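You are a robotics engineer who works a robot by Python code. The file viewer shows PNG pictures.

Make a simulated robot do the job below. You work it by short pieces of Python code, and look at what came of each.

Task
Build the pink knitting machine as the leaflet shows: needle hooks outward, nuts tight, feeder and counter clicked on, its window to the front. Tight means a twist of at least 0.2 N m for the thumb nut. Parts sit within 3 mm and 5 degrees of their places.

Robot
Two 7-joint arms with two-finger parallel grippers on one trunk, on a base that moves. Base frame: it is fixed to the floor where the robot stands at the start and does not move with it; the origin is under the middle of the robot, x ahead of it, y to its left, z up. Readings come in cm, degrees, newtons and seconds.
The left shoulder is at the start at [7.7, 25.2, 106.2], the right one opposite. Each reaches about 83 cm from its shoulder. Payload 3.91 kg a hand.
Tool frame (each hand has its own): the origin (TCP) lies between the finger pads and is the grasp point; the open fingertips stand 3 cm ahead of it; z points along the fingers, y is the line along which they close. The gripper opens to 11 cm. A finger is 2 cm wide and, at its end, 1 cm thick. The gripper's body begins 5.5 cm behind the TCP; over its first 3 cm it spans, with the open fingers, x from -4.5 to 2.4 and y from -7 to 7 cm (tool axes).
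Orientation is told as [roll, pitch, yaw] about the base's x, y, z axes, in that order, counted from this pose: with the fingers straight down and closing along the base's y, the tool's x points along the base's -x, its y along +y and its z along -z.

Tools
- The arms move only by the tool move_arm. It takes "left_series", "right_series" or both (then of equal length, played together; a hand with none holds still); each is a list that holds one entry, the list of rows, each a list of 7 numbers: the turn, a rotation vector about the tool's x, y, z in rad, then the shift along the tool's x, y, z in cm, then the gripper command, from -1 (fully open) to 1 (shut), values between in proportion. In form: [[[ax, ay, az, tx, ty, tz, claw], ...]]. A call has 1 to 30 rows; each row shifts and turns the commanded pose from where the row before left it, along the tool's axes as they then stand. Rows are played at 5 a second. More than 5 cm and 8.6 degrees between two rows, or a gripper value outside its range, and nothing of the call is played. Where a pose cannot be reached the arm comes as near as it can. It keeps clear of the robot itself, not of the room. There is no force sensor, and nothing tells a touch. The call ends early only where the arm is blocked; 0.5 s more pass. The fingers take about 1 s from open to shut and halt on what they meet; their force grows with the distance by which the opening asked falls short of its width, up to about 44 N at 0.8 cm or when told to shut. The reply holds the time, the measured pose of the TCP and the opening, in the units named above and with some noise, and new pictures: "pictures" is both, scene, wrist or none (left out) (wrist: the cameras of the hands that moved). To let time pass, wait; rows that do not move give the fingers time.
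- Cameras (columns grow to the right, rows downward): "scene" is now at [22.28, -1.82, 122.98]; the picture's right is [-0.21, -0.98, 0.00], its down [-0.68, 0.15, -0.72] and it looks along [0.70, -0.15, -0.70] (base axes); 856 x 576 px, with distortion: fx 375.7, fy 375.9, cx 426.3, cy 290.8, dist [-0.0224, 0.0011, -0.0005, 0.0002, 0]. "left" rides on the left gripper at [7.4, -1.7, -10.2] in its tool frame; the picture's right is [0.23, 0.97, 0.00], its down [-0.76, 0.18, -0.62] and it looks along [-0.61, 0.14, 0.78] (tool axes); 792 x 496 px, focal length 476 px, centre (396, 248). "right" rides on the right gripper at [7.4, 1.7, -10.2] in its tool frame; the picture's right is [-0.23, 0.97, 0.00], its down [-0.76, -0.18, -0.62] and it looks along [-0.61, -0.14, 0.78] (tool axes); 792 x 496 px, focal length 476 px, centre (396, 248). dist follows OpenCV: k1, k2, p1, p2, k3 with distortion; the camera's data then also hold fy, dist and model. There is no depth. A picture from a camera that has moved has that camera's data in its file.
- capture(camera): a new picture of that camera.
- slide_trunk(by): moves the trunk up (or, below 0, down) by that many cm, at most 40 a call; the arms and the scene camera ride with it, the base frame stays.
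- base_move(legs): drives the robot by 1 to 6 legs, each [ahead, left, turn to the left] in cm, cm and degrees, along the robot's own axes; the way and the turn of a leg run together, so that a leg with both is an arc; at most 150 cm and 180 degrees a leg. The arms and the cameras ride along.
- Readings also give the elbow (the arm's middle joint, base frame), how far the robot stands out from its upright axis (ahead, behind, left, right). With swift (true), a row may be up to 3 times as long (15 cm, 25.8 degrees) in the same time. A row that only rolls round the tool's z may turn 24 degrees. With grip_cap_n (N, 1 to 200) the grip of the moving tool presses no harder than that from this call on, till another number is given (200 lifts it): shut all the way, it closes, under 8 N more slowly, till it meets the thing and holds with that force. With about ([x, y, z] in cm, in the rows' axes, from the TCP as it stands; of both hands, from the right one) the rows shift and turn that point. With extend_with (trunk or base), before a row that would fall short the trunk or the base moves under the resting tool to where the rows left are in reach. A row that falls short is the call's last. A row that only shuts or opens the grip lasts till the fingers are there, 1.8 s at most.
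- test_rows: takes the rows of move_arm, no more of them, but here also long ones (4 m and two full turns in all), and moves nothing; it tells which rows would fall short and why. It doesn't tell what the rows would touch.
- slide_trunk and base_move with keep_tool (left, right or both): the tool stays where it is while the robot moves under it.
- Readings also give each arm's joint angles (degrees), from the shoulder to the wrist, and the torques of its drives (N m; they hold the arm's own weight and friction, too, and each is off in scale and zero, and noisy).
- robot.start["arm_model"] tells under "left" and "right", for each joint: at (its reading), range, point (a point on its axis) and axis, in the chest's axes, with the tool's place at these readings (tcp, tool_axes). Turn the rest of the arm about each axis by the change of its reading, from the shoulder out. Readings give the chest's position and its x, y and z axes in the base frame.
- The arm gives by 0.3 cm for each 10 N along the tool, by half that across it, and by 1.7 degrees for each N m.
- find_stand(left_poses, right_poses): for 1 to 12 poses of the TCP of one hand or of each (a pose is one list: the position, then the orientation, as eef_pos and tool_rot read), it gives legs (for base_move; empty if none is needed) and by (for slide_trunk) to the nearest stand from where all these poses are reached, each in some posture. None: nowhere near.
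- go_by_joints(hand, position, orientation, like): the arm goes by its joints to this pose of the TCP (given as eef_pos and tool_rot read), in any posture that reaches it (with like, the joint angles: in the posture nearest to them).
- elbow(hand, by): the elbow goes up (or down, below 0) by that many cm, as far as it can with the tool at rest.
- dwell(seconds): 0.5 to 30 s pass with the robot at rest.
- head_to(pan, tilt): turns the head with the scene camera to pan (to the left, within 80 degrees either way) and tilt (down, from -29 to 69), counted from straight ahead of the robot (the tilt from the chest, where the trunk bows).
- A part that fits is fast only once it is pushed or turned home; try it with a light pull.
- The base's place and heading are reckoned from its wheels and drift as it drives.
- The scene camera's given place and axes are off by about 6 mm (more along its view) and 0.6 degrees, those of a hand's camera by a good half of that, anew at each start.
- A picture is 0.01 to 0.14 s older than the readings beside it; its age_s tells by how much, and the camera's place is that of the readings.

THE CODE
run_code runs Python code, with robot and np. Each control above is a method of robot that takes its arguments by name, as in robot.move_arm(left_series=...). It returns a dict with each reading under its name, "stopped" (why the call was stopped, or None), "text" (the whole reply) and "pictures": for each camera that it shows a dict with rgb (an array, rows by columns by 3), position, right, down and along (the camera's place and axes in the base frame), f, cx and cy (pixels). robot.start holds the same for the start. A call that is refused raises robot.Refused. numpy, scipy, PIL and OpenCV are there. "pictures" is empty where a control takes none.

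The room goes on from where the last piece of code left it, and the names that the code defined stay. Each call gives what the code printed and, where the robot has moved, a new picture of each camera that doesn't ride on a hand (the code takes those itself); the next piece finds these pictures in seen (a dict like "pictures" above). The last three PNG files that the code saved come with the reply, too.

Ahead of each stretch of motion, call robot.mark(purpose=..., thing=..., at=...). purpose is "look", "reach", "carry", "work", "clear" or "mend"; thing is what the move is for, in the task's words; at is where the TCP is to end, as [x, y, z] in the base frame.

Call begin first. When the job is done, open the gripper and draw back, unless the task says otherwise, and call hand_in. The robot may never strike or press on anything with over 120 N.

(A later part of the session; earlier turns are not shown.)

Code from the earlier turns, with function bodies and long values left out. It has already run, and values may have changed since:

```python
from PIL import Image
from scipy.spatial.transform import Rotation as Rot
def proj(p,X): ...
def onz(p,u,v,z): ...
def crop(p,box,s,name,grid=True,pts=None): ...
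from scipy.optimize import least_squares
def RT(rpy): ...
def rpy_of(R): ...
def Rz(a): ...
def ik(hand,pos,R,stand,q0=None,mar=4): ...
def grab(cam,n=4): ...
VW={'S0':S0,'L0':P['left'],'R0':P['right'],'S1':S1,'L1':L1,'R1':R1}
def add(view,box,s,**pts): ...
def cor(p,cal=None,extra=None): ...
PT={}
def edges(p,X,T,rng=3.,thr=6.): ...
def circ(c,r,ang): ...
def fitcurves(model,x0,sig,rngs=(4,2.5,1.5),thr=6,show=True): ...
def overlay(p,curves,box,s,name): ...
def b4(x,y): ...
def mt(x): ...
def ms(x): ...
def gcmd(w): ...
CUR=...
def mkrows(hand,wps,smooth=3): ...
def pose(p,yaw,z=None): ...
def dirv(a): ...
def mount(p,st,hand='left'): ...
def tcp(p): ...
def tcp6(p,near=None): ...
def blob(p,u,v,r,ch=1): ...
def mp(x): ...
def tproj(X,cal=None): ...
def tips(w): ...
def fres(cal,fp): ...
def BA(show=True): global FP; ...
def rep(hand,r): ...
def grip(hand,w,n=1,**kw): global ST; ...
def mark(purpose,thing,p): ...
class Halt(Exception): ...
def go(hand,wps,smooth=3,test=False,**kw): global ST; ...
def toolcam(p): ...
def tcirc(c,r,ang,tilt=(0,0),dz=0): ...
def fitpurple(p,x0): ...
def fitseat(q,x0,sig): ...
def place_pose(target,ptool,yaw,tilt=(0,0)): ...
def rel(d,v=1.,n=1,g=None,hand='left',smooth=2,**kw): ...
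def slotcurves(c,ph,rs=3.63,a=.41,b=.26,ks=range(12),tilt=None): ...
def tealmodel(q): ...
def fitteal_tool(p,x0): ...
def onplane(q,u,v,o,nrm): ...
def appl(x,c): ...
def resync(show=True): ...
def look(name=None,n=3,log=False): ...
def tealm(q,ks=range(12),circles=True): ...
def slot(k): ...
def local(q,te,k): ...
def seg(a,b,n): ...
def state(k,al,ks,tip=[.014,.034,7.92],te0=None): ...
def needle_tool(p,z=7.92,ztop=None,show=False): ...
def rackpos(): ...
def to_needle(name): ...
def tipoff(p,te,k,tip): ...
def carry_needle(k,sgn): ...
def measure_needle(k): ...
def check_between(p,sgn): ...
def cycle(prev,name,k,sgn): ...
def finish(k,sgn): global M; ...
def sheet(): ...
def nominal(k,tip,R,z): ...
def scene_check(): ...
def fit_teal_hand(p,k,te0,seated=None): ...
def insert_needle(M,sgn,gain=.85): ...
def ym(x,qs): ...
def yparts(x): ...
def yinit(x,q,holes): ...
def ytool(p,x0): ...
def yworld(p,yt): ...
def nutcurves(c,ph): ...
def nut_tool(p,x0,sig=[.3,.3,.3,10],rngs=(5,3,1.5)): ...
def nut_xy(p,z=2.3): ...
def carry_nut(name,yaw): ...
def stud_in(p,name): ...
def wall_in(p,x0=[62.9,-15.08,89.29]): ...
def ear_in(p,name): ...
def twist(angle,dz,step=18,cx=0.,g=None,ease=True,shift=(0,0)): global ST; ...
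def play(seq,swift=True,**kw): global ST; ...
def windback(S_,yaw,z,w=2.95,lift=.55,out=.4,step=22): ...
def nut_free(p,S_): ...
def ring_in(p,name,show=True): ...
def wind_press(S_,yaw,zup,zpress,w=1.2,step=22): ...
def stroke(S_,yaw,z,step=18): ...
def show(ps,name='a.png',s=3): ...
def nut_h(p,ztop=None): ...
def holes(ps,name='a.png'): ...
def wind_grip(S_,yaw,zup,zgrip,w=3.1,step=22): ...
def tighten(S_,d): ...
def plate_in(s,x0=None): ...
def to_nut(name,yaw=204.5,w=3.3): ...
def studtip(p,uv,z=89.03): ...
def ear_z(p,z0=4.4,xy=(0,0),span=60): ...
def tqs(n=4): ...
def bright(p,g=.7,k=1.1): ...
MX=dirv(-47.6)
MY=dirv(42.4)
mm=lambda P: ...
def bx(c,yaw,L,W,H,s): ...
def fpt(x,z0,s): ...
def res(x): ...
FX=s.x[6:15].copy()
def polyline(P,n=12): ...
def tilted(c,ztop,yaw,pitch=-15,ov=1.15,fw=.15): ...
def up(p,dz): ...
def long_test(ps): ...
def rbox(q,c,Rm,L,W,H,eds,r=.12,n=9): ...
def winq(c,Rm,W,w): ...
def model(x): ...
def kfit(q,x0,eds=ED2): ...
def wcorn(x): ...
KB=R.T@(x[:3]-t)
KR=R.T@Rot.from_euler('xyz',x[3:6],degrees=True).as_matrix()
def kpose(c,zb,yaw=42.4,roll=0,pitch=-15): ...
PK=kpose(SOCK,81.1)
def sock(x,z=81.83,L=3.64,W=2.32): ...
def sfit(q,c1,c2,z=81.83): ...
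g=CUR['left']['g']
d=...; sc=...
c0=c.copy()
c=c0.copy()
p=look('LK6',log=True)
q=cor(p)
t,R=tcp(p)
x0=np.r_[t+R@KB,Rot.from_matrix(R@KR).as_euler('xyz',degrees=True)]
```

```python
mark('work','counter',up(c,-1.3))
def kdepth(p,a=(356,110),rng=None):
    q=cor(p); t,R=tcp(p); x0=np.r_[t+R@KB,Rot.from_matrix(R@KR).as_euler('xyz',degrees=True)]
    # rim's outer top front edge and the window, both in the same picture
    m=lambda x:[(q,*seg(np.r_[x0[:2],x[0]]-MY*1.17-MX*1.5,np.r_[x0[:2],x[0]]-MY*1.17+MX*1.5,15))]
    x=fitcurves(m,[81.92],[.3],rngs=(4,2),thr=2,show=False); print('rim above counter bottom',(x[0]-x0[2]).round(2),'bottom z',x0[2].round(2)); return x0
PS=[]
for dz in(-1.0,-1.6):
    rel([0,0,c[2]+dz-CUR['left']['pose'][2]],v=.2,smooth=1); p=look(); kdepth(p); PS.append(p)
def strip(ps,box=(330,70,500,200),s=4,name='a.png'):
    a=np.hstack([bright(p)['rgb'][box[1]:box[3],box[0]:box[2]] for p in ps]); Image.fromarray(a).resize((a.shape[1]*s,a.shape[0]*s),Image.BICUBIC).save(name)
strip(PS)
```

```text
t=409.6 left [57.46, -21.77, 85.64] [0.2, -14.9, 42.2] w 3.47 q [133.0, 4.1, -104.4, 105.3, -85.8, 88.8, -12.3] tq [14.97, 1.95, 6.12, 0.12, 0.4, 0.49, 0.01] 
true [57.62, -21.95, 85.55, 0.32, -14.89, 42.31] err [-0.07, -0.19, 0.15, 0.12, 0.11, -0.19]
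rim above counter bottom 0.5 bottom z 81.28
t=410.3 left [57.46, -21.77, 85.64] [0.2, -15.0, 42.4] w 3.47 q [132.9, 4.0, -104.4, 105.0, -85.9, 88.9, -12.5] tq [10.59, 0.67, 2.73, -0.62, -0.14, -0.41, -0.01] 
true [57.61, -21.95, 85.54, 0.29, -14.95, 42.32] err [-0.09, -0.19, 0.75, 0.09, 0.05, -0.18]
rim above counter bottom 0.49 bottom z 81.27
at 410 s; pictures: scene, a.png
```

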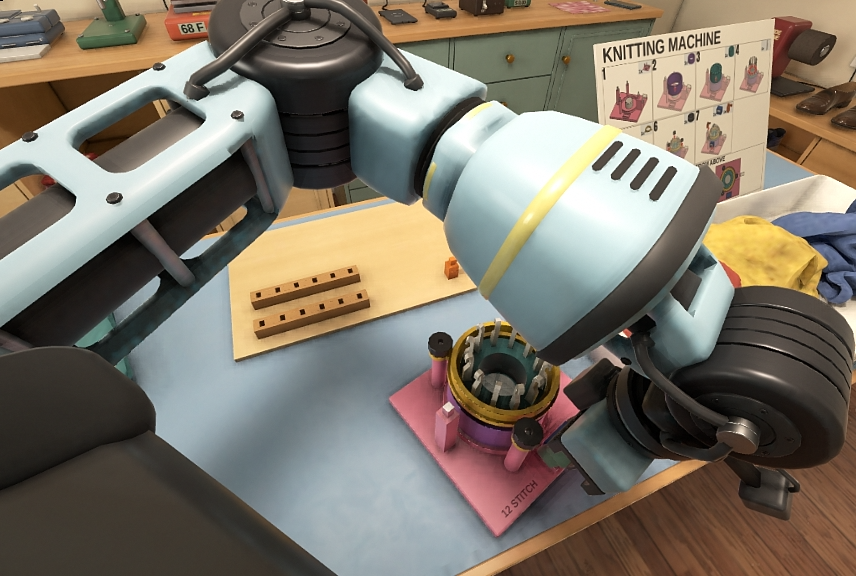

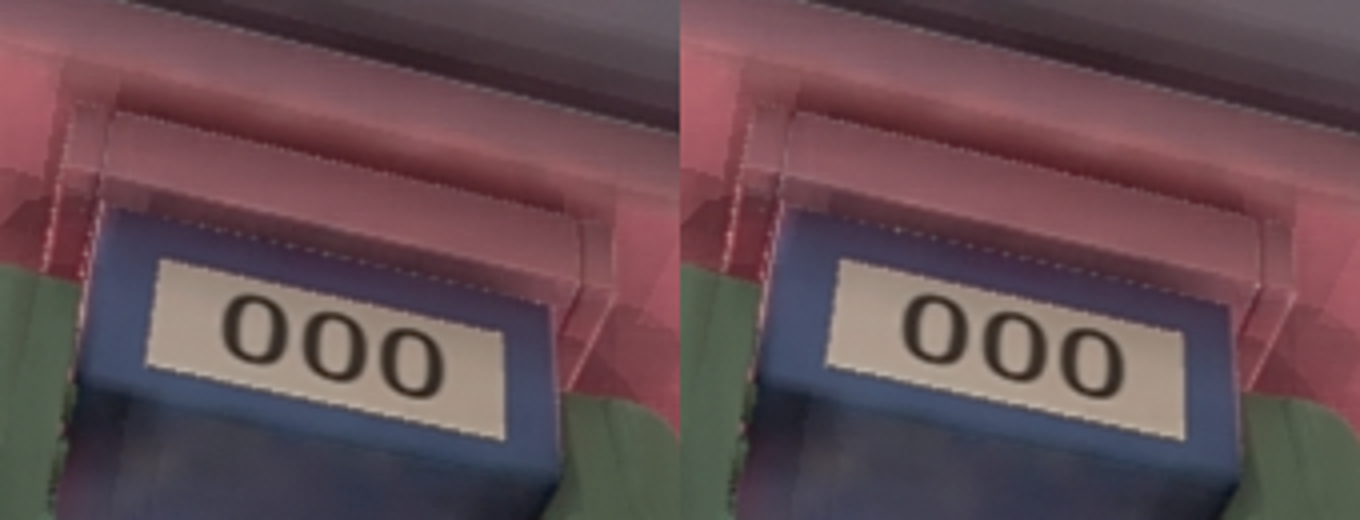

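```python
rel([0,0,85.78-CUR['left']['pose'][2]],v=.3,smooth=1); p=look(); kdepth(p); PS.append(p); strip(PS[-2:])
```

```text
t=411.3 left [57.46, -21.76, 85.64] [0.2, -14.9, 42.2] w 3.47 q [133.0, 4.1, -104.3, 105.3, -85.8, 88.9, -12.3] tq [18.64, 2.72, 8.46, -0.03, 0.24, 0.98, 0.03] 
true [57.62, -21.94, 85.54, 0.33, -14.86, 42.29] err [-0.07, -0.18, -0.24, 0.13, 0.14, -0.21]
rim above counter bottom 0.49 bottom z 81.27
at 411 s; pictures: scene, a.png
```

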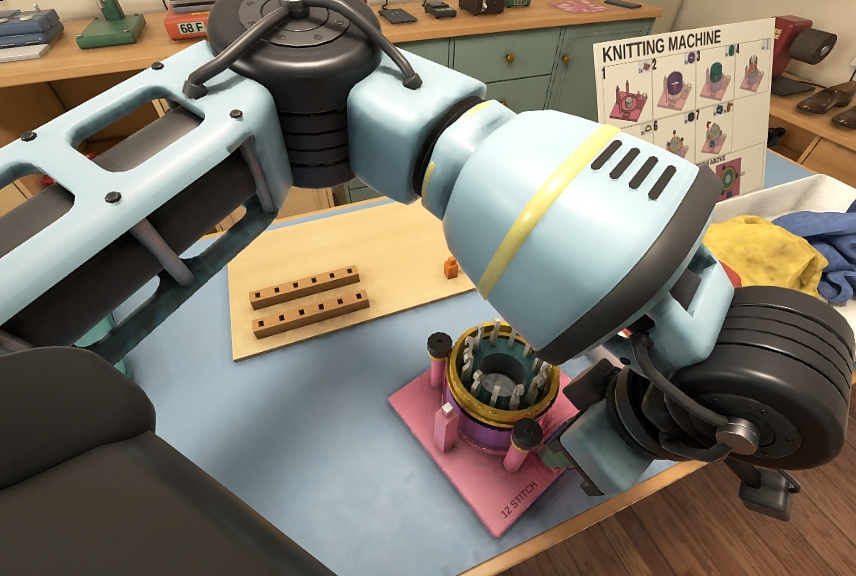

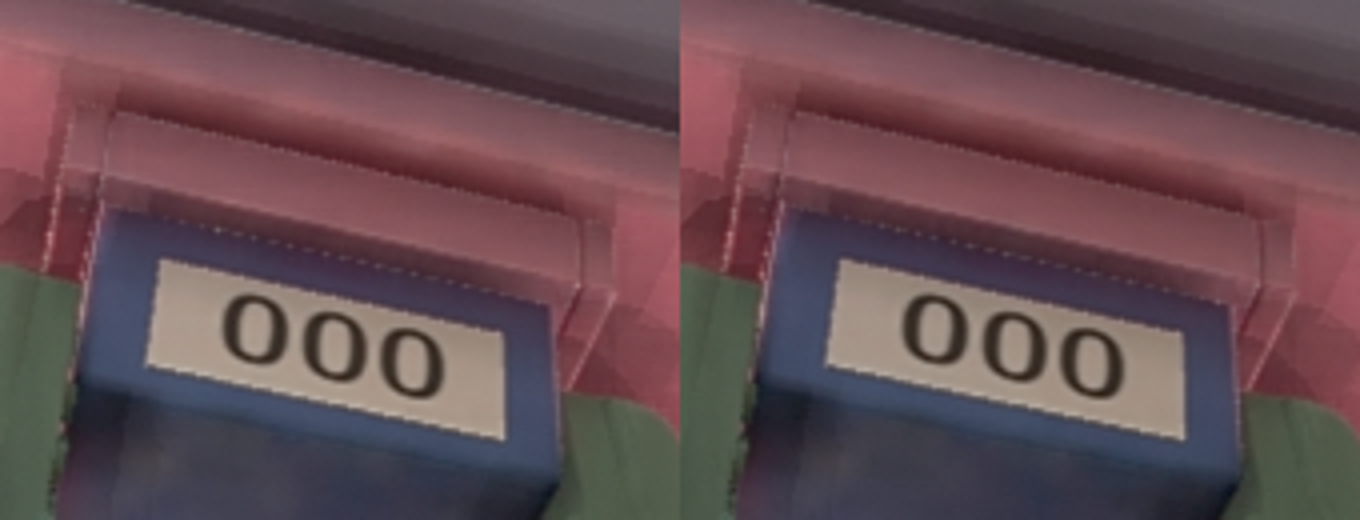

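```python
rel([.02,-.08,.14],v=.1,smooth=1); p=look(); kdepth(p); PS.append(p); strip(PS[-2:])
```

```text
t=411.9 left [57.56, -21.86, 86.05] [0.2, -14.8, 42.5] w 3.47 q [133.3, 4.1, -103.9, 105.2, -85.4, 89.2, -12.4] tq [17.11, 1.58, 7.76, -0.79, -0.05, 0.32, -0.05] 
true [57.52, -21.85, 85.87, 0.11, -14.95, 42.36] err [-0.19, -0.01, -0.05, -0.09, 0.05, -0.14]
rim above counter bottom 0.36 bottom z 81.6
at 412 s; pictures: scene, a.png
```

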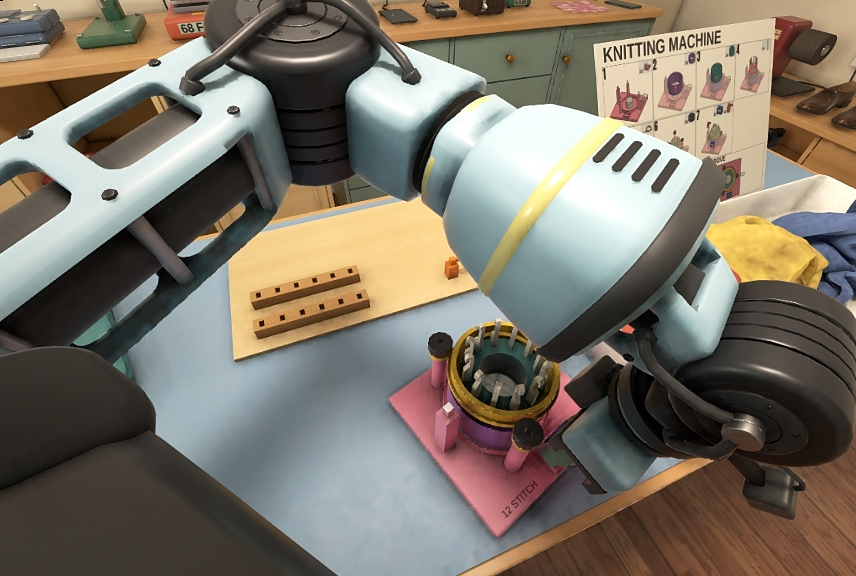

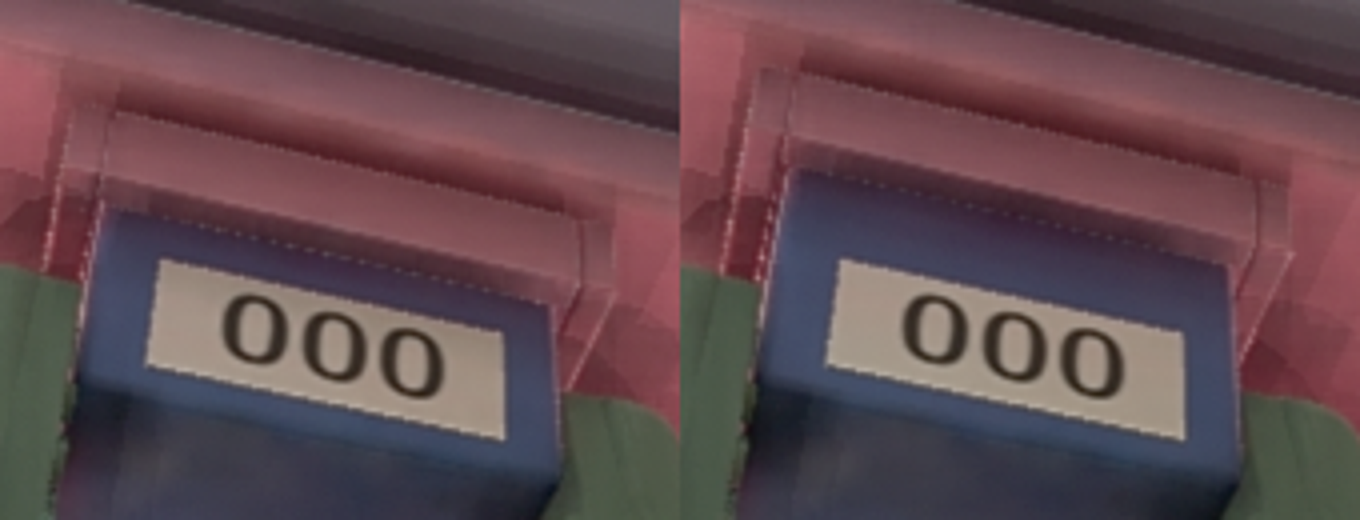

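```python
mark('mend','counter',up(c,-1.3))
PS=[]
for z,v in((85.35,.2),(84.65,.25),(85.76,.3)):
    rel([0,0,z-CUR['left']['pose'][2]],v=v,smooth=1); p=look(); PS.append(p)
strip(PS,box=(340,85,490,170),s=3)
```

```text
t=412.7 left [57.47, -21.75, 85.69] [0.2, -14.9, 42.5] w 3.47 q [132.9, 4.0, -104.3, 105.1, -85.9, 89.0, -12.3] tq [15.02, 0.64, 6.49, -0.88, -0.2, -0.09, -0.06] 
true [57.7, -21.89, 85.56, 0.11, -15.02, 42.45] err [-0.01, -0.05, 0.21, -0.09, -0.02, -0.05]
t=413.5 left [57.45, -21.77, 85.66] [0.1, -15.1, 42.3] w 3.47 q [132.7, 3.9, -104.3, 105.0, -86.2, 89.1, -12.3] tq [9.15, 0.98, 2.11, -0.55, -0.19, -1.07, -0.03] 
true [57.48, -21.75, 85.4, 0.09, -15.22, 42.36] err [-0.23, 0.09, 0.75, -0.11, -0.22, -0.14]
t=414.6 left [57.6, -21.68, 85.96] [0.2, -15.0, 42.4] w 3.47 q [133.0, 4.1, -104.0, 105.3, -85.8, 89.2, -12.3] tq [17.15, 0.93, 7.84, -1.02, -0.01, 0.33, -0.05] 
true [57.47, -21.89, 85.68, 0.22, -14.91, 42.35] err [-0.24, -0.05, -0.08, 0.02, 0.09, -0.15]
at 415 s; pictures: scene, a.png
```

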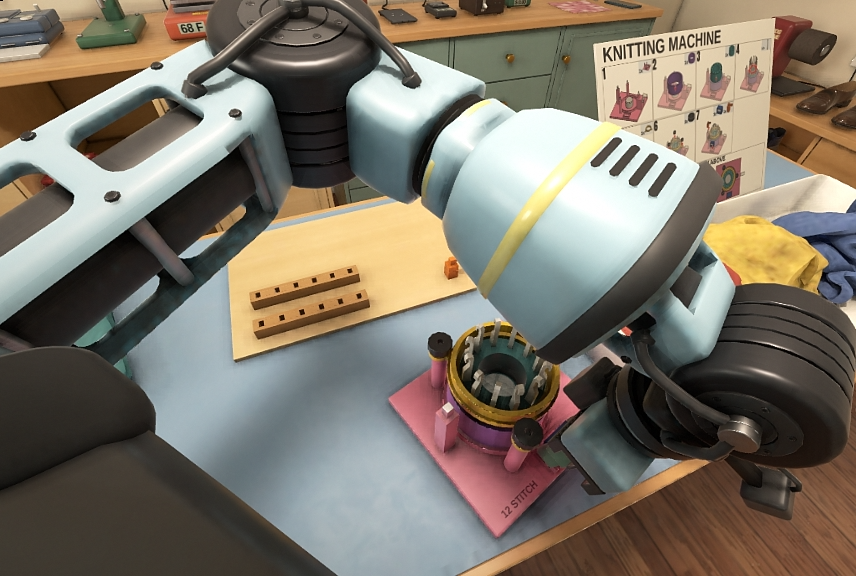

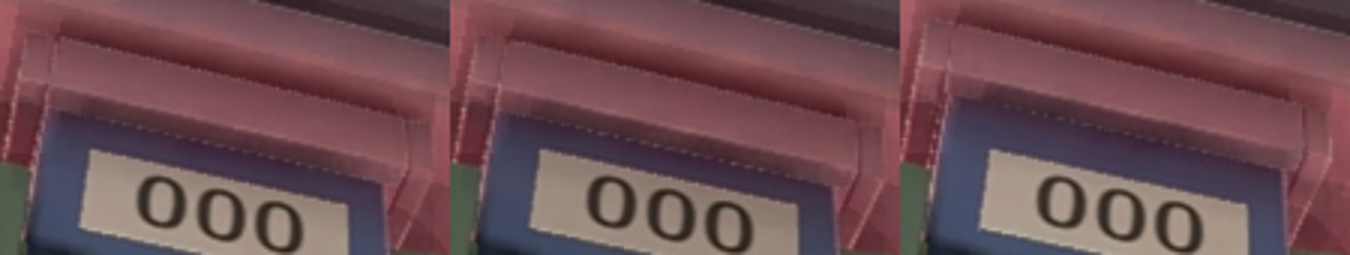

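```python
import cv2
def shift(pa,pb,mask):
    f=lambda p:cv2.GaussianBlur(p['rgb'][...,0].astype(np.float32),(0,0),1.)
    a,b=f(pa),f(pb); a=a-cv2.GaussianBlur(a,(0,0),5); b=b-cv2.GaussianBlur(b,(0,0),5)
    ys,xs=np.nonzero(mask); from scipy.ndimage import map_coordinates as mc
    best=min(((np.mean((b[ys+j,xs+i]-a[ys,xs])**2),i,j) for i in range(-5,6) for j in range(-12,13)))
    s=least_squares(lambda d:mc(b,[ys+d[1],xs+d[0]],order=1)-a[ys,xs],[best[1]+.01,best[2]+.01]); return s.x.round(2)
MR=np.zeros((496,792),np.uint8); cv2.fillPoly(MR,[np.array([(338,88),(492,118),(488,150),(472,138),(358,113),(336,128)])],1)
MW=np.zeros((496,792),np.uint8); MW[135:182,364:460]=1
REF=PS[1]
print([ (shift(REF,p,MR),shift(REF,p,MW)) for p in PS])
PS2=[]
def step(z,v,dxy=(0,0)):
    r=rel([dxy[0],dxy[1],z-CUR['left']['pose'][2]],v=v,smooth=1); p=look(); PS2.append(p); print('   cmd',z,'rim',shift(REF,p,MR),'window',shift(REF,p,MW)); return p
for z,v in((85.5,.13),(85.1,.2),(84.25,.25),(85.5,.3),(85.6,.05)): step(z,v)
```

```text
[(array([-0.1, -0.9]), array([0.07, 0.07])), (array([0., 0.]), array([-0.,  0.])), (array([-0.53, -5.49]), array([0.06, 0.12]))]
t=415.3 left [57.53, -21.81, 85.58] [0.2, -15.1, 42.4] w 3.47 q [132.8, 4.1, -104.2, 105.2, -86.0, 89.1, -12.3] tq [16.87, 0.89, 7.56, -0.86, 0.02, 0.22, -0.03] 
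Traceback (most recent call last):
  File "code146", line 14, in step
    r=rel([dxy[0],dxy[1],z-CUR['left']['pose'][2]],v=v,smooth=1); p=look(); PS2.append(p); print('   cmd',z,'rim',shift(REF,p,MR),'window',shift(REF,p,MW)); return p
                                                                    ~~~~^^
  File "code40", line 16, in look
    p=grab('left',n); m=tcp6(p); e=m-CUR['left']['pose']; print('true',m.round(2).tolist(),'err',e.round(2).tolist())
                        ~~~~^^^
  File "code18", line 8, in tcp6
    t,R=tcp(p); e=rpy_of(R); near=CUR['left']['pose'][5] if near is None else near
        ~~~^^^
  File "code18", line 5, in tcp
    A=np.stack([p['right'],p['down'],p['along']],1); U,_,Vt=np.linalg.svd(A); R=U@Vt@MR.T
                                                                                ~~~~^~~~~
ValueError: matmul: Input operand 1 has a mismatch in its core dimension 0, with gufunc signature (n?,k),(k,m?)->(n?,m?) (size 792 is different from 3)
at 415 s; pictures: scene
```

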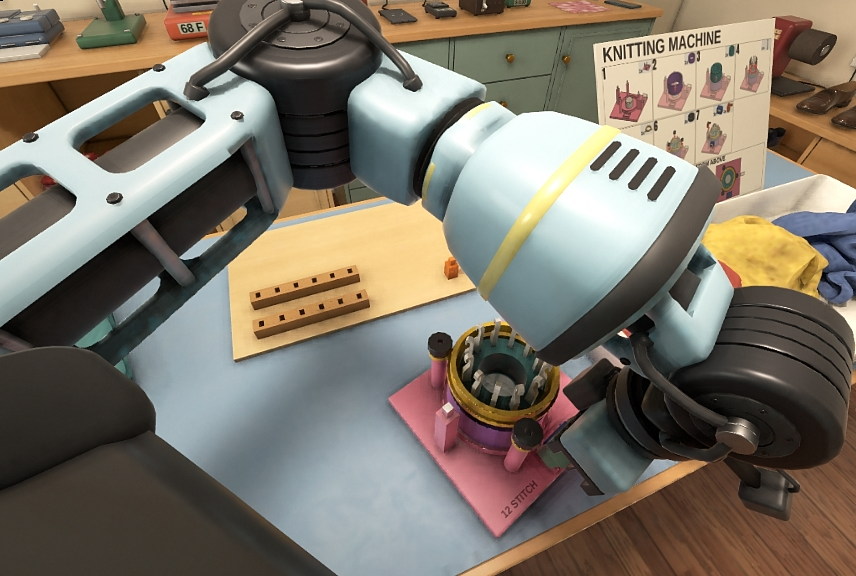

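```python
MASKR=MR; MASKW=MW
MR=np.array([[0.227,0.9739,0.],[-0.7617,0.1775,-0.6232],[-0.6069,0.1414,0.7821]]).T; U_,_,V_=np.linalg.svd(MR); MR=U_@V_
def rimlog():
    p=look(); PS2.append(p); print('   cmd',CUR['left']['pose'][2].round(2),'rim',shift(REF,p,MASKR),'window',shift(REF,p,MASKW)); return p
def step(z,v,dxy=(0,0)):
    r=rel([dxy[0],dxy[1],z-CUR['left']['pose'][2]],v=v,smooth=1); return rimlog()
rimlog()
for z,v in((85.1,.2),(84.25,.25),(85.5,.3),(85.6,.05)): step(z,v)
```

```text
true [57.54, -21.96, 85.53, 0.18, -14.99, 42.31] err [-0.17, -0.12, 0.03, -0.02, 0.01, -0.19]
   cmd 85.5 rim [-0.4  -1.72] window [0.04 0.05]
t=416.1 left [57.51, -21.82, 85.56] [0.1, -15.1, 42.4] w 3.47 q [133.2, 3.8, -105.0, 105.0, -85.7, 88.3, -12.4] tq [13.93, 0.15, 5.47, -0.63, 0.04, -0.49, 0.01] 
true [57.52, -21.96, 85.52, 0.13, -15.1, 42.36] err [-0.19, -0.12, 0.42, -0.07, -0.1, -0.14]
   cmd 85.1 rim [-0.6  -0.82] window [ 0. -0.]
t=417.1 left [57.41, -21.88, 85.64] [0.2, -15.4, 42.4] w 3.47 q [133.1, 3.5, -105.0, 104.6, -85.7, 88.5, -12.5] tq [6.04, -0.95, 0.12, -0.51, -0.49, -2.09, 0.0] 
true [57.61, -21.91, 85.58, 0.02, -15.35, 42.47] err [-0.1, -0.07, 1.33, -0.18, -0.35, -0.03]
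   cmd 84.25 rim [-0.18  0.35] window [0.05 0.06]
t=418.3 left [57.42, -21.89, 85.69] [0.3, -15.1, 42.3] w 3.47 q [133.2, 3.8, -104.8, 105.0, -85.6, 88.4, -12.4] tq [16.7, 1.92, 7.98, -0.58, -0.15, 0.16, -0.05] 
true [57.63, -21.82, 85.61, 0.31, -14.99, 42.33] err [-0.08, 0.02, 0.11, 0.11, 0.01, -0.17]
   cmd 85.5 rim [0.34 0.19] window [-0.02  0.02]
t=418.9 left [57.47, -21.77, 85.72] [0.2, -15.0, 42.3] w 3.47 q [133.2, 3.8, -104.7, 105.0, -85.6, 88.5, -12.4] tq [17.24, 1.95, 7.75, -0.76, -0.04, 0.3, -0.06] 
true [57.63, -21.88, 85.61, 0.15, -14.94, 42.33] err [-0.08, -0.04, 0.01, -0.05, 0.06, -0.17]
   cmd 85.6 rim [ 0.64 -1.65] window [0.05 0.1 ]
at 419 s; pictures: scene
```

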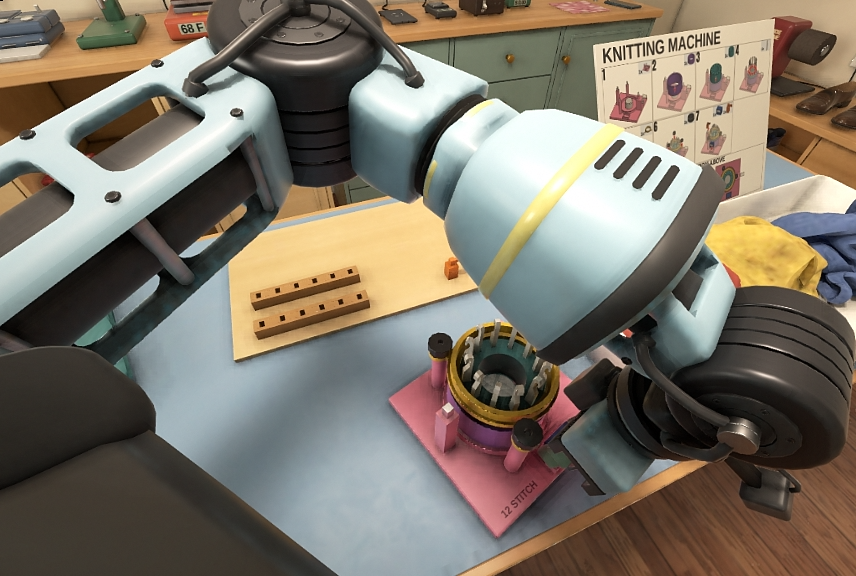

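```python
c=CUR['left']['pose'].copy(); g=CUR['left']['g']; print(c)
mark('mend','counter',up(c,-.6))
play([(up(c,dz),g) for dz in(.3,.8,1.3,1.55,1.55,1.3,1.0,.8,.65,.55)],swift=False)
p=rimlog(); q=cor(p); t,R=tcp(p); x0=np.r_[t+R@KB,Rot.from_matrix(R@KR).as_euler('xyz',degrees=True)]; print(x0)
crop(bright(p),(330,70,500,200),7,'a.png')
```

```text
[ 57.71072252 -21.84007038  85.6          0.2        -15.
  42.5       ]
t=421.3 left [57.59, -21.75, 86.27] [0.2, -15.0, 42.3] w 3.47 q [133.5, 4.1, -104.1, 105.1, -85.2, 89.0, -12.6] tq [16.44, 1.12, 7.52, -0.63, -0.18, 0.2, -0.01] 
true [57.57, -21.86, 86.1, 0.23, -14.92, 42.34] err [-0.14, -0.02, -0.05, 0.03, 0.08, -0.16]
   cmd 86.15 rim [  3.24 -12.65] window [0.08 0.15]
[ 57.98921387 -21.50437531  81.82866968  -0.29797408  -0.32058744
 -47.90074426]
at 421 s; pictures: scene, a.png
```

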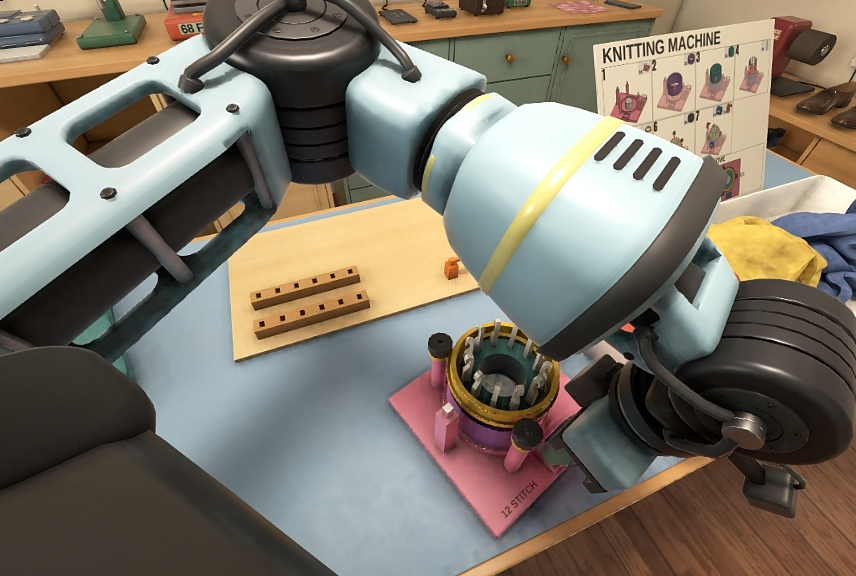

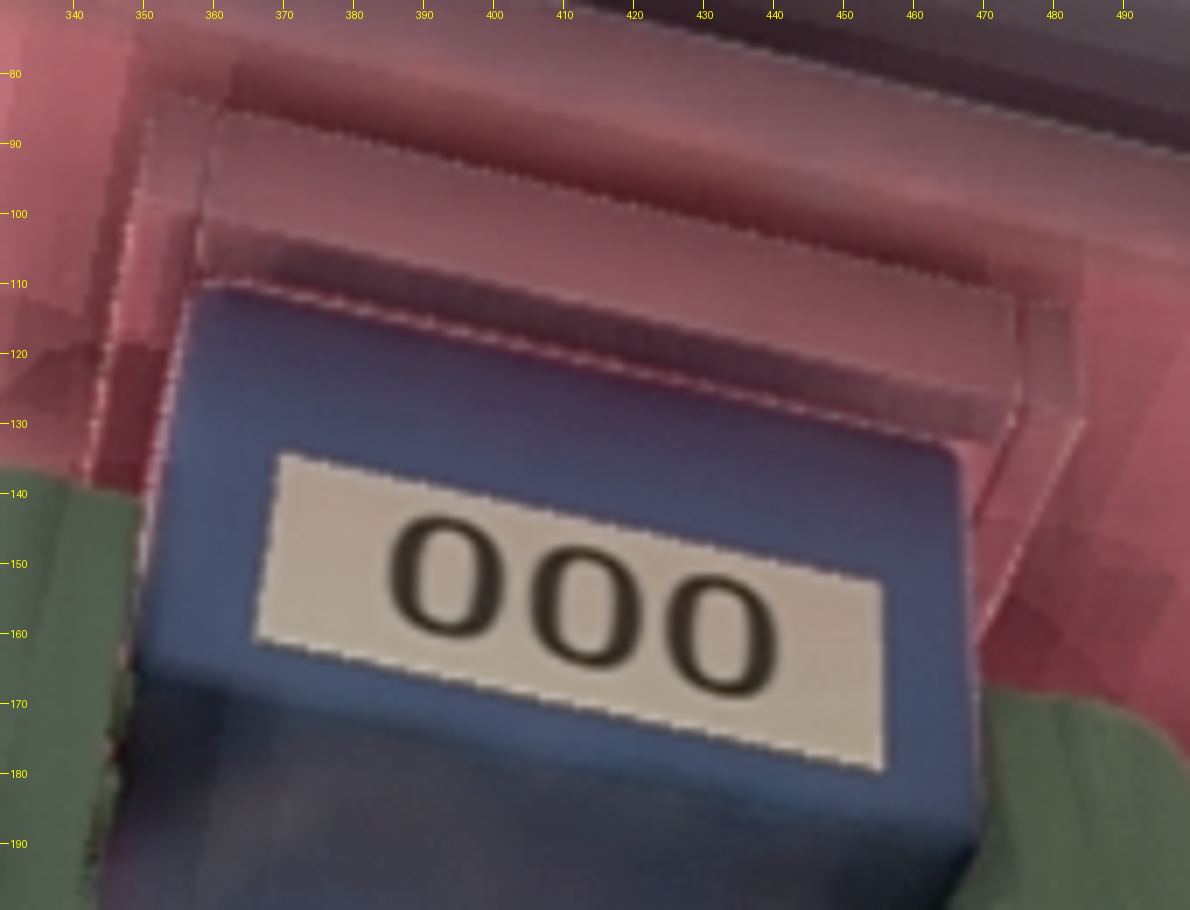

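```python
for z,v,dxy in((85.75,.14,-.03*MX[:2]),(85.35,.14,(0,0)),(84.85,.2,(0,0)),(85.5,.25,(0,0)),(85.64,.05,(0,0))): step(z,v,dxy)
```

```text
t=422.1 left [57.52, -21.73, 85.82] [0.2, -15.0, 42.3] w 3.47 q [133.2, 4.0, -104.4, 105.3, -85.6, 88.7, -12.4] tq [16.65, 1.3, 7.57, -0.53, -0.14, 0.26, 0.03] 
true [57.63, -21.9, 85.78, 0.19, -14.94, 42.32] err [-0.06, -0.08, 0.03, -0.01, 0.06, -0.18]
   cmd 85.75 rim [-0.62 -5.99] window [0.05 0.13]
t=423.0 left [57.46, -21.82, 85.7] [0.2, -15.0, 42.3] w 3.47 q [133.0, 3.9, -104.6, 105.2, -85.9, 88.6, -12.3] tq [14.34, 1.78, 5.97, 0.09, 0.2, 0.24, 0.02] 
true [57.5, -21.87, 85.51, 0.18, -14.96, 42.44] err [-0.19, -0.05, 0.16, -0.02, 0.04, -0.06]
   cmd 85.35 rim [-0.62 -0.7 ] window [0.03 0.08]
t=423.8 left [57.46, -21.83, 85.7] [0.2, -15.1, 42.3] w 3.47 q [132.9, 3.9, -104.6, 105.0, -85.9, 88.7, -12.4] tq [10.15, -0.31, 3.23, -0.06, 0.12, -0.7, 0.0] 
true [57.5, -21.87, 85.51, 0.18, -15.03, 42.44] err [-0.19, -0.05, 0.66, -0.02, -0.03, -0.06]
   cmd 84.85 rim [-0.59 -0.64] window [0.   0.05]
t=424.6 left [57.46, -21.82, 85.7] [0.2, -15.0, 42.3] w 3.47 q [132.9, 4.0, -104.5, 105.2, -85.9, 88.7, -12.3] tq [16.35, 1.95, 6.85, 0.08, 0.23, 0.35, 0.02] 
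true [57.5, -21.87, 85.51, 0.19, -14.96, 42.43] err [-0.19, -0.05, 0.01, -0.01, 0.04, -0.07]
   cmd 85.5 rim [-0.63 -0.69] window [0.02 0.09]
t=425.5 left [57.47, -21.83, 85.7] [0.2, -14.8, 42.4] w 3.47 q [132.9, 3.9, -104.5, 105.1, -85.9, 88.7, -12.3] tq [17.26, 2.4, 8.18, -0.55, -0.15, 0.58, -0.01] 
true [57.51, -21.86, 85.51, 0.27, -14.91, 42.42] err [-0.18, -0.04, -0.13, 0.07, 0.09, -0.08]
   cmd 85.64 rim [-0.48 -0.71] window [0.01 0.07]
at 426 s; pictures: scene
```

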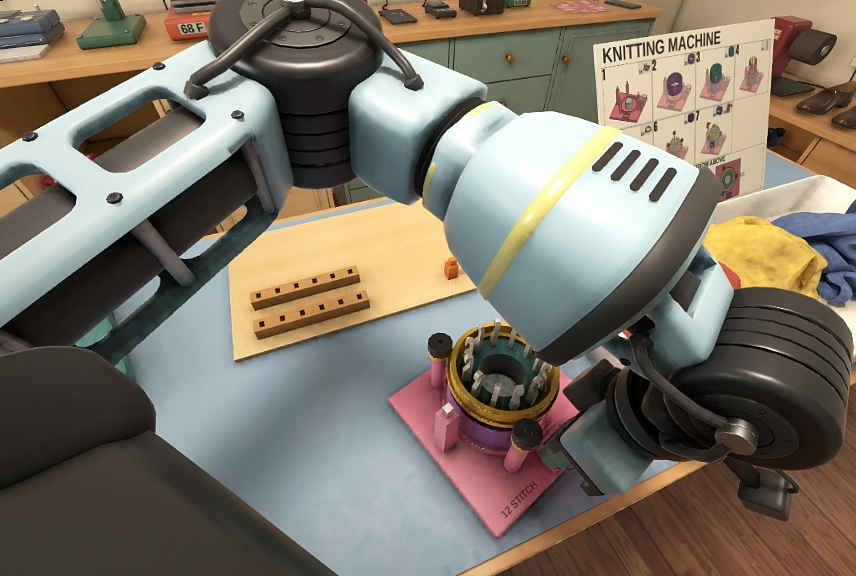

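```python
c=CUR['left']['pose'].copy()
for yaw,pt in((-64,0),(-64,-12),(116,-20)):
    G=tilted(FX[:2],80.83+2.32,yaw,pt,ov=1.2,fw=0); P=tilted(PT['sq'],88.6+2.32,yaw+16.4,pt,ov=1.2,fw=0)
    print(yaw,pt); m=(c+G)/2; m[2]=97
    long_test([up(c,11),m,up(G,8),G,up(G,10),up(P,4),P])
for n in VW:
    if n.startswith('L'):
        q=cor(VW[n]); uv=proj(q,PT['sq'])[0]; d=np.linalg.norm(PT['sq']-q['position'])
        if 0<uv[0]<792 and 0<uv[1]<350 and d<30 and (PT['sq']-q['position'])@q['along']>0: print(n,uv.round(),d.round(1))
```

```text
-64 0
every row is in reach
-64 -12
every row is in reach
116 -20
every row is in reach
L8 [470.  47.] 17.0
L9 [513. 150.] 10.1
L14 [626.  90.] 17.9
L19 [317. 202.] 19.9
Ly3 [527. 242.] 21.3
Ly4 [546. 294.] 19.0
Ly5 [555. 323.] 17.9
LF2 [463. 330.] 19.3
LF3 [503. 318.] 19.1
LF4 [514. 331.] 18.2
LF5 [604. 267.] 17.0
LF6 [598. 277.] 17.1
at 426 s; pictures: scene
```

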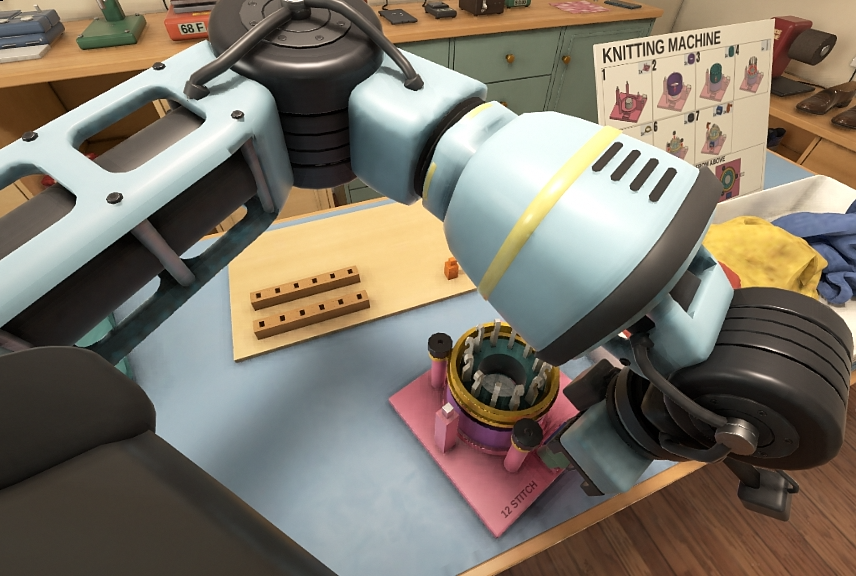

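```python
crop(bright(VW['L9']),(440,60,600,220),6,'a.png',pts=proj(cor(VW['L9']),PT['sq']))
crop(bright(VW['LF6']),(520,190,660,320),7,'b.png',pts=proj(cor(VW['LF6']),PT['sq']))
crop(bright(VW['Ly4']),(480,200,600,330),7,'c.png',pts=proj(cor(VW['Ly4']),PT['sq']))
```

```text
at 426 s; pictures: a.png, b.png, c.png
```

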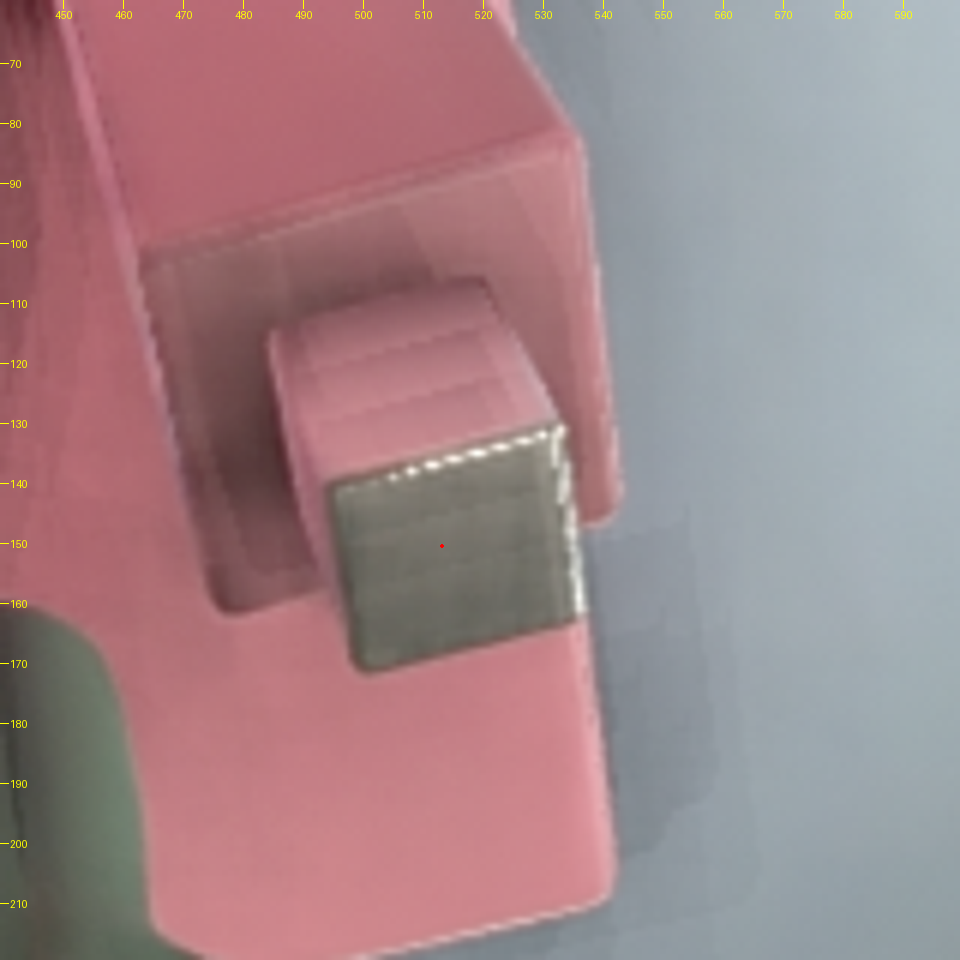

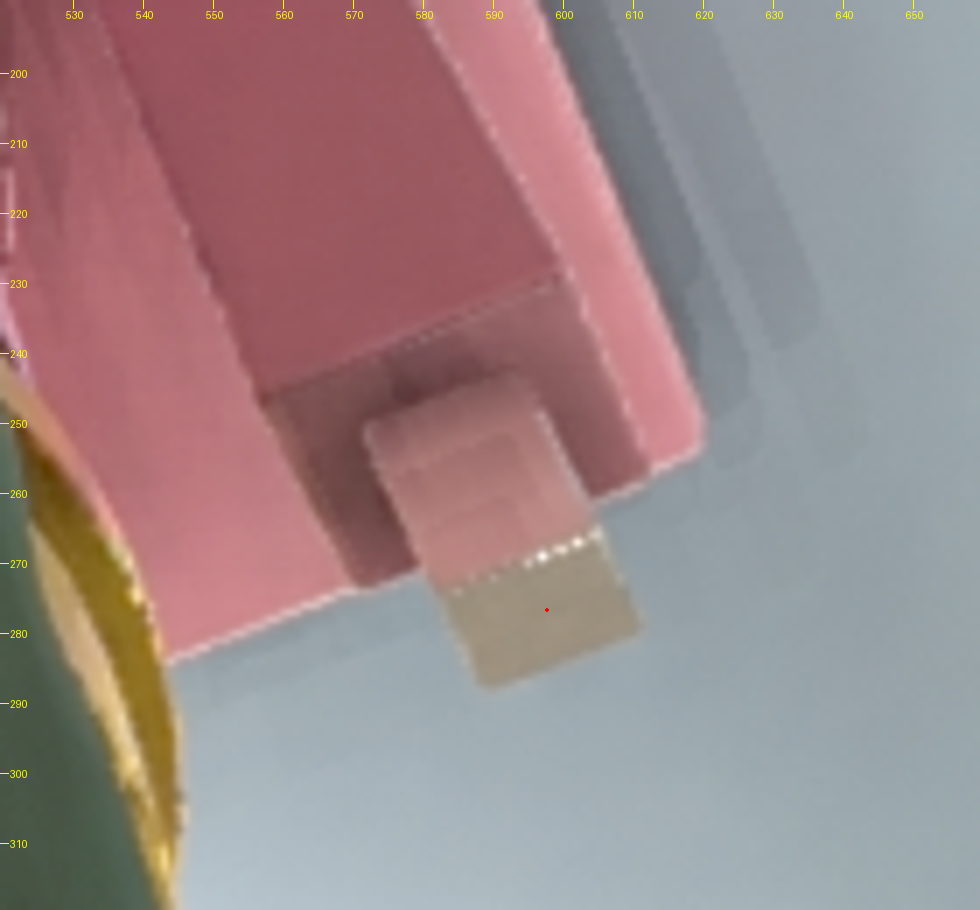

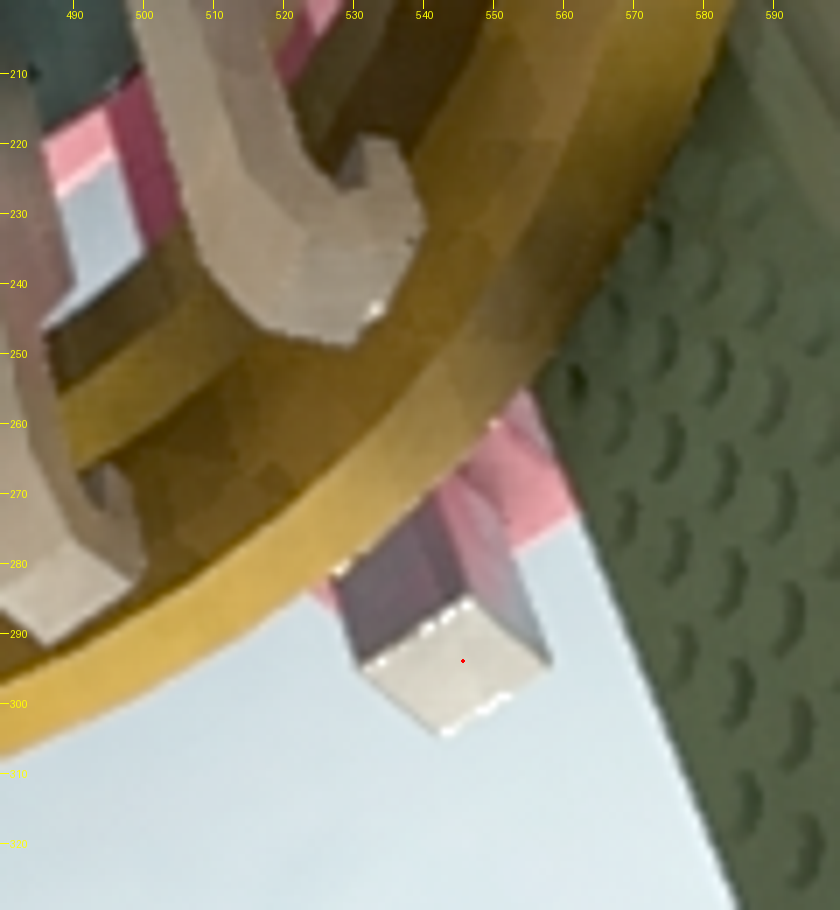

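```python
PO={'L9':([(494,139),(533.5,129.5),(537.7,163),(498,172.3)],[(462,100.5),(536.5,81),(543.5,145),(474.5,162.8)]),
'LF6':([(582,274.3),(605,265),(611.3,279.7),(588.5,288.7)],[(556.7,246),(599.7,227.7),(612.5,257.3),(570.3,274.3)]),
'Ly4':([(530.5,295),(546.3,284.7),(558.7,294.3),(542.7,305)],[])}
def sqr(c,yaw,a): return np.array([np.array(c)+Rz(yaw)@[i*a/2,j*a/2,0] for i,j in[(1,1),(-1,1),(-1,-1),(1,-1)]])
def res2(x):
    r=[]
    for i,n in enumerate(PO):
        q=cor(VW[n]); d=x[7+3*i:10+3*i]; r+=list(d/.08*.5)
        for uvs,P in zip(PO[n],(sqr(x[:3]+d,x[3],x[4]),sqr(np.r_[x[:2],x[5]]+d,x[3],x[6]))):
            U=proj(q,P)
            for uv in uvs: e=U-uv; r+=list(e[np.argmin((e**2).sum(1))])
    return np.array(r)
s=least_squares(res2,[*PT['sq'],-47.6,.78,88.4,1.55]+[0]*9); print(s.x.round(3),s.fun.std()); PEG=s.x[:7].copy()
# feeder's bore from the seams on its wall
q=cor(VW['Ln']); u=dirv(FX[2]); v=dirv(FX[2]+90); C=np.r_[FX[:2],80.83]
A_=onplane(q,514,113.5,C+u*.77,u)
for uv in[(522.5,115.6),(545,121),(531,132.3),(554,137.8),(552.3,122.7)]: P=onplane(q,*uv,C+u*.77,u)-A_; print(round(P@v,3),round(P[2],3))
```

```text
[ 5.7943e+01 -9.6850e+00  8.9645e+01 -4.8017e+01  7.6300e-01  8.8328e+01
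  1.5430e+00 -5.9000e-02  3.0000e-03  8.8000e-02  5.0000e-03 -1.8000e-02
 -6.2000e-02  5.4000e-02  1.6000e-02 -2.6000e-02] 0.4416487663183946
-0.334 0.017
-1.23 0.046
-0.345 1.446
-1.203 1.479
-1.524 0.049
at 426 s; pictures: none, as the robot has not moved
```

```python
c=CUR['left']['pose'].copy()
mark('clear','counter',up(c,10))
g=gcmd(4.25); play([(up(c,-.12),CUR['left']['g']),(up(c,-.12),g),(up(c,-.12),g),(up(c,-.12),g)],swift=False)
p=look('LK9'); print('rim',shift(REF,p,MASKR),'window',shift(REF,p,MASKW)); crop(bright(p),(310,70,510,250),5,'b.png')
```

```text
t=426.6 left [57.67, -21.69, 85.65] [0.2, -14.8, 42.4] w 4.29 q [132.9, 4.2, -104.5, 105.3, -85.9, 88.6, -12.4] tq [16.81, 1.28, 7.7, -0.76, -0.08, 0.22, -0.01] 
true [57.68, -21.81, 85.52, 0.15, -14.97, 42.33] err [-0.01, 0.01, -0.0, -0.05, 0.03, -0.17]
rim [ 0.01 -5.12] window [ 0.72 -4.18]
at 427 s; pictures: scene, b.png
```

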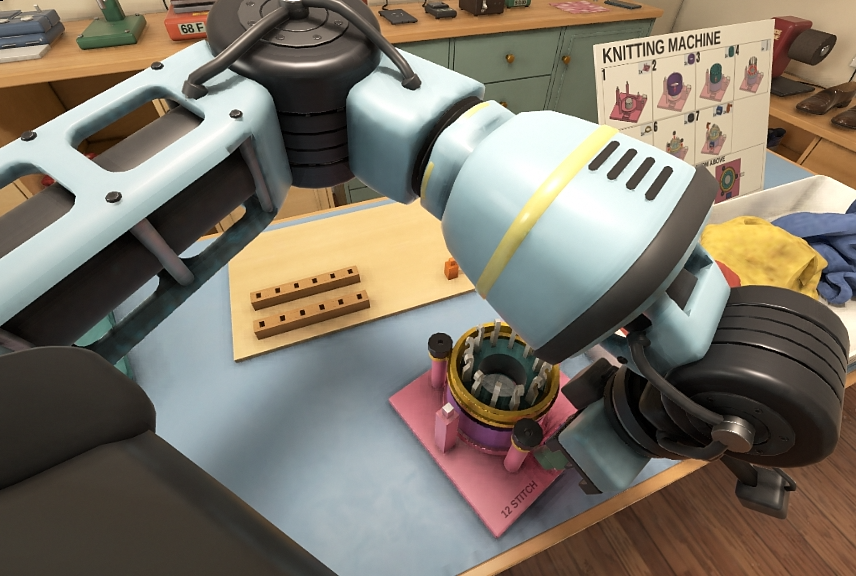

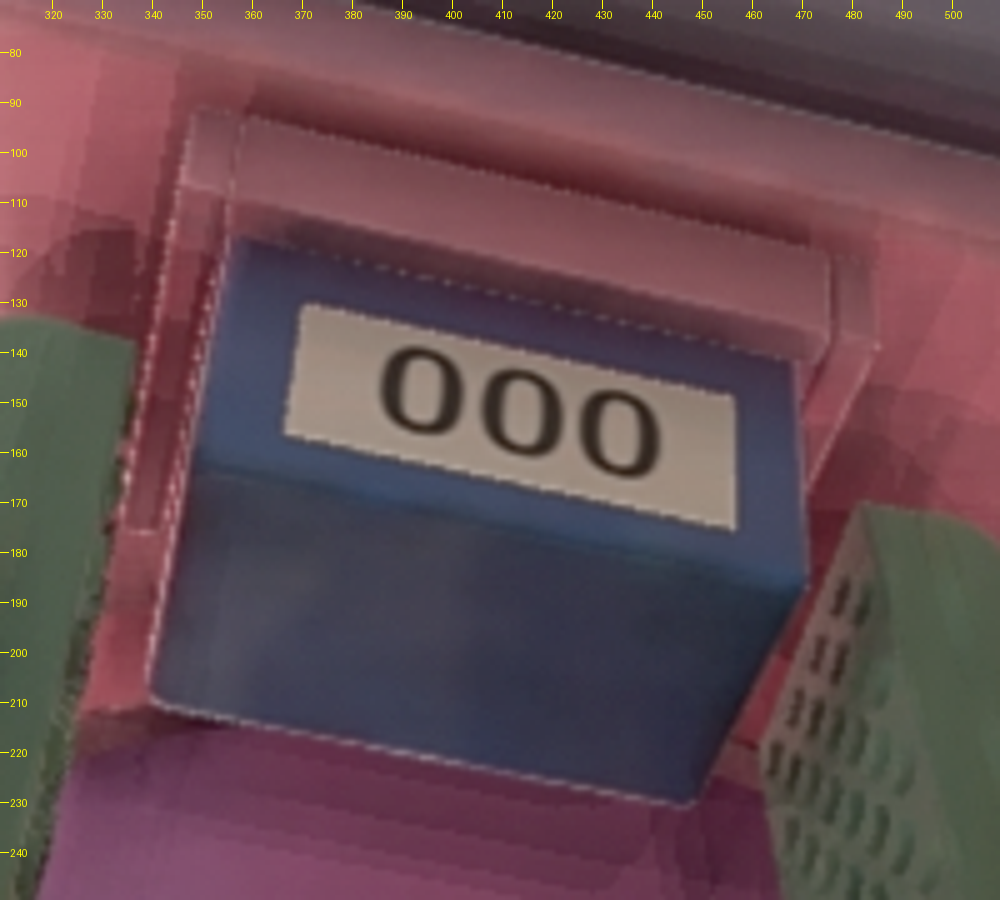

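```python
c=CUR['left']['pose'].copy()
GF=tilted(FX[:2],80.83+2.32,-64.2,0,ov=1.2,fw=0); print(GF)
a1=up(c,5); a1[:3]-=MY*.4; a2=up(c,10.3); a2[:3]-=MY*.6
d=GF-c; m1=c+d*.3; m1[2]=97.3; m2=c+d*.9; m2[2]=93; m2[3:]=GF[3:]
mark('reach','feeder',GF)
go('left',[(a1,None,2.),(a2,None,3.),(m1,gcmd(2.7),4.5),(m2,None,4.5),(up(GF,4.5),None,3.),(up(GF,1.8),None,1.5)])
p=look('LE1',log=True); q=cor(p)
pts=np.vstack([proj(q,bx([FX[0],FX[1],80.83],FX[2],FX[3],FX[3],FX[4],(a,b,c))) for a in(1,-1) for b in(1,-1) for c in(0,1)])
crop(bright(p),(330,70,490,260),6,'a.png',pts=pts); Image.fromarray(p['rgb']).save('b.png')
```

```text
[ 83.37839133  -9.75000897  84.84         0.           0.
 -64.2       ]
t=431.9 left [83.33, -9.69, 86.76] [-0.2, 0.0, -64.2] w 2.73 q [123.5, 36.8, -93.5, 85.6, -88.5, 87.4, -169.4] tq [20.34, -0.43, 8.19, 0.28, -0.08, -0.06, 0.02] 
true [83.36, -9.69, 86.67, -0.16, 0.03, -64.07] err [-0.02, 0.06, 0.03, -0.16, 0.03, 0.13]
at 432 s; pictures: scene, a.png, b.png
```

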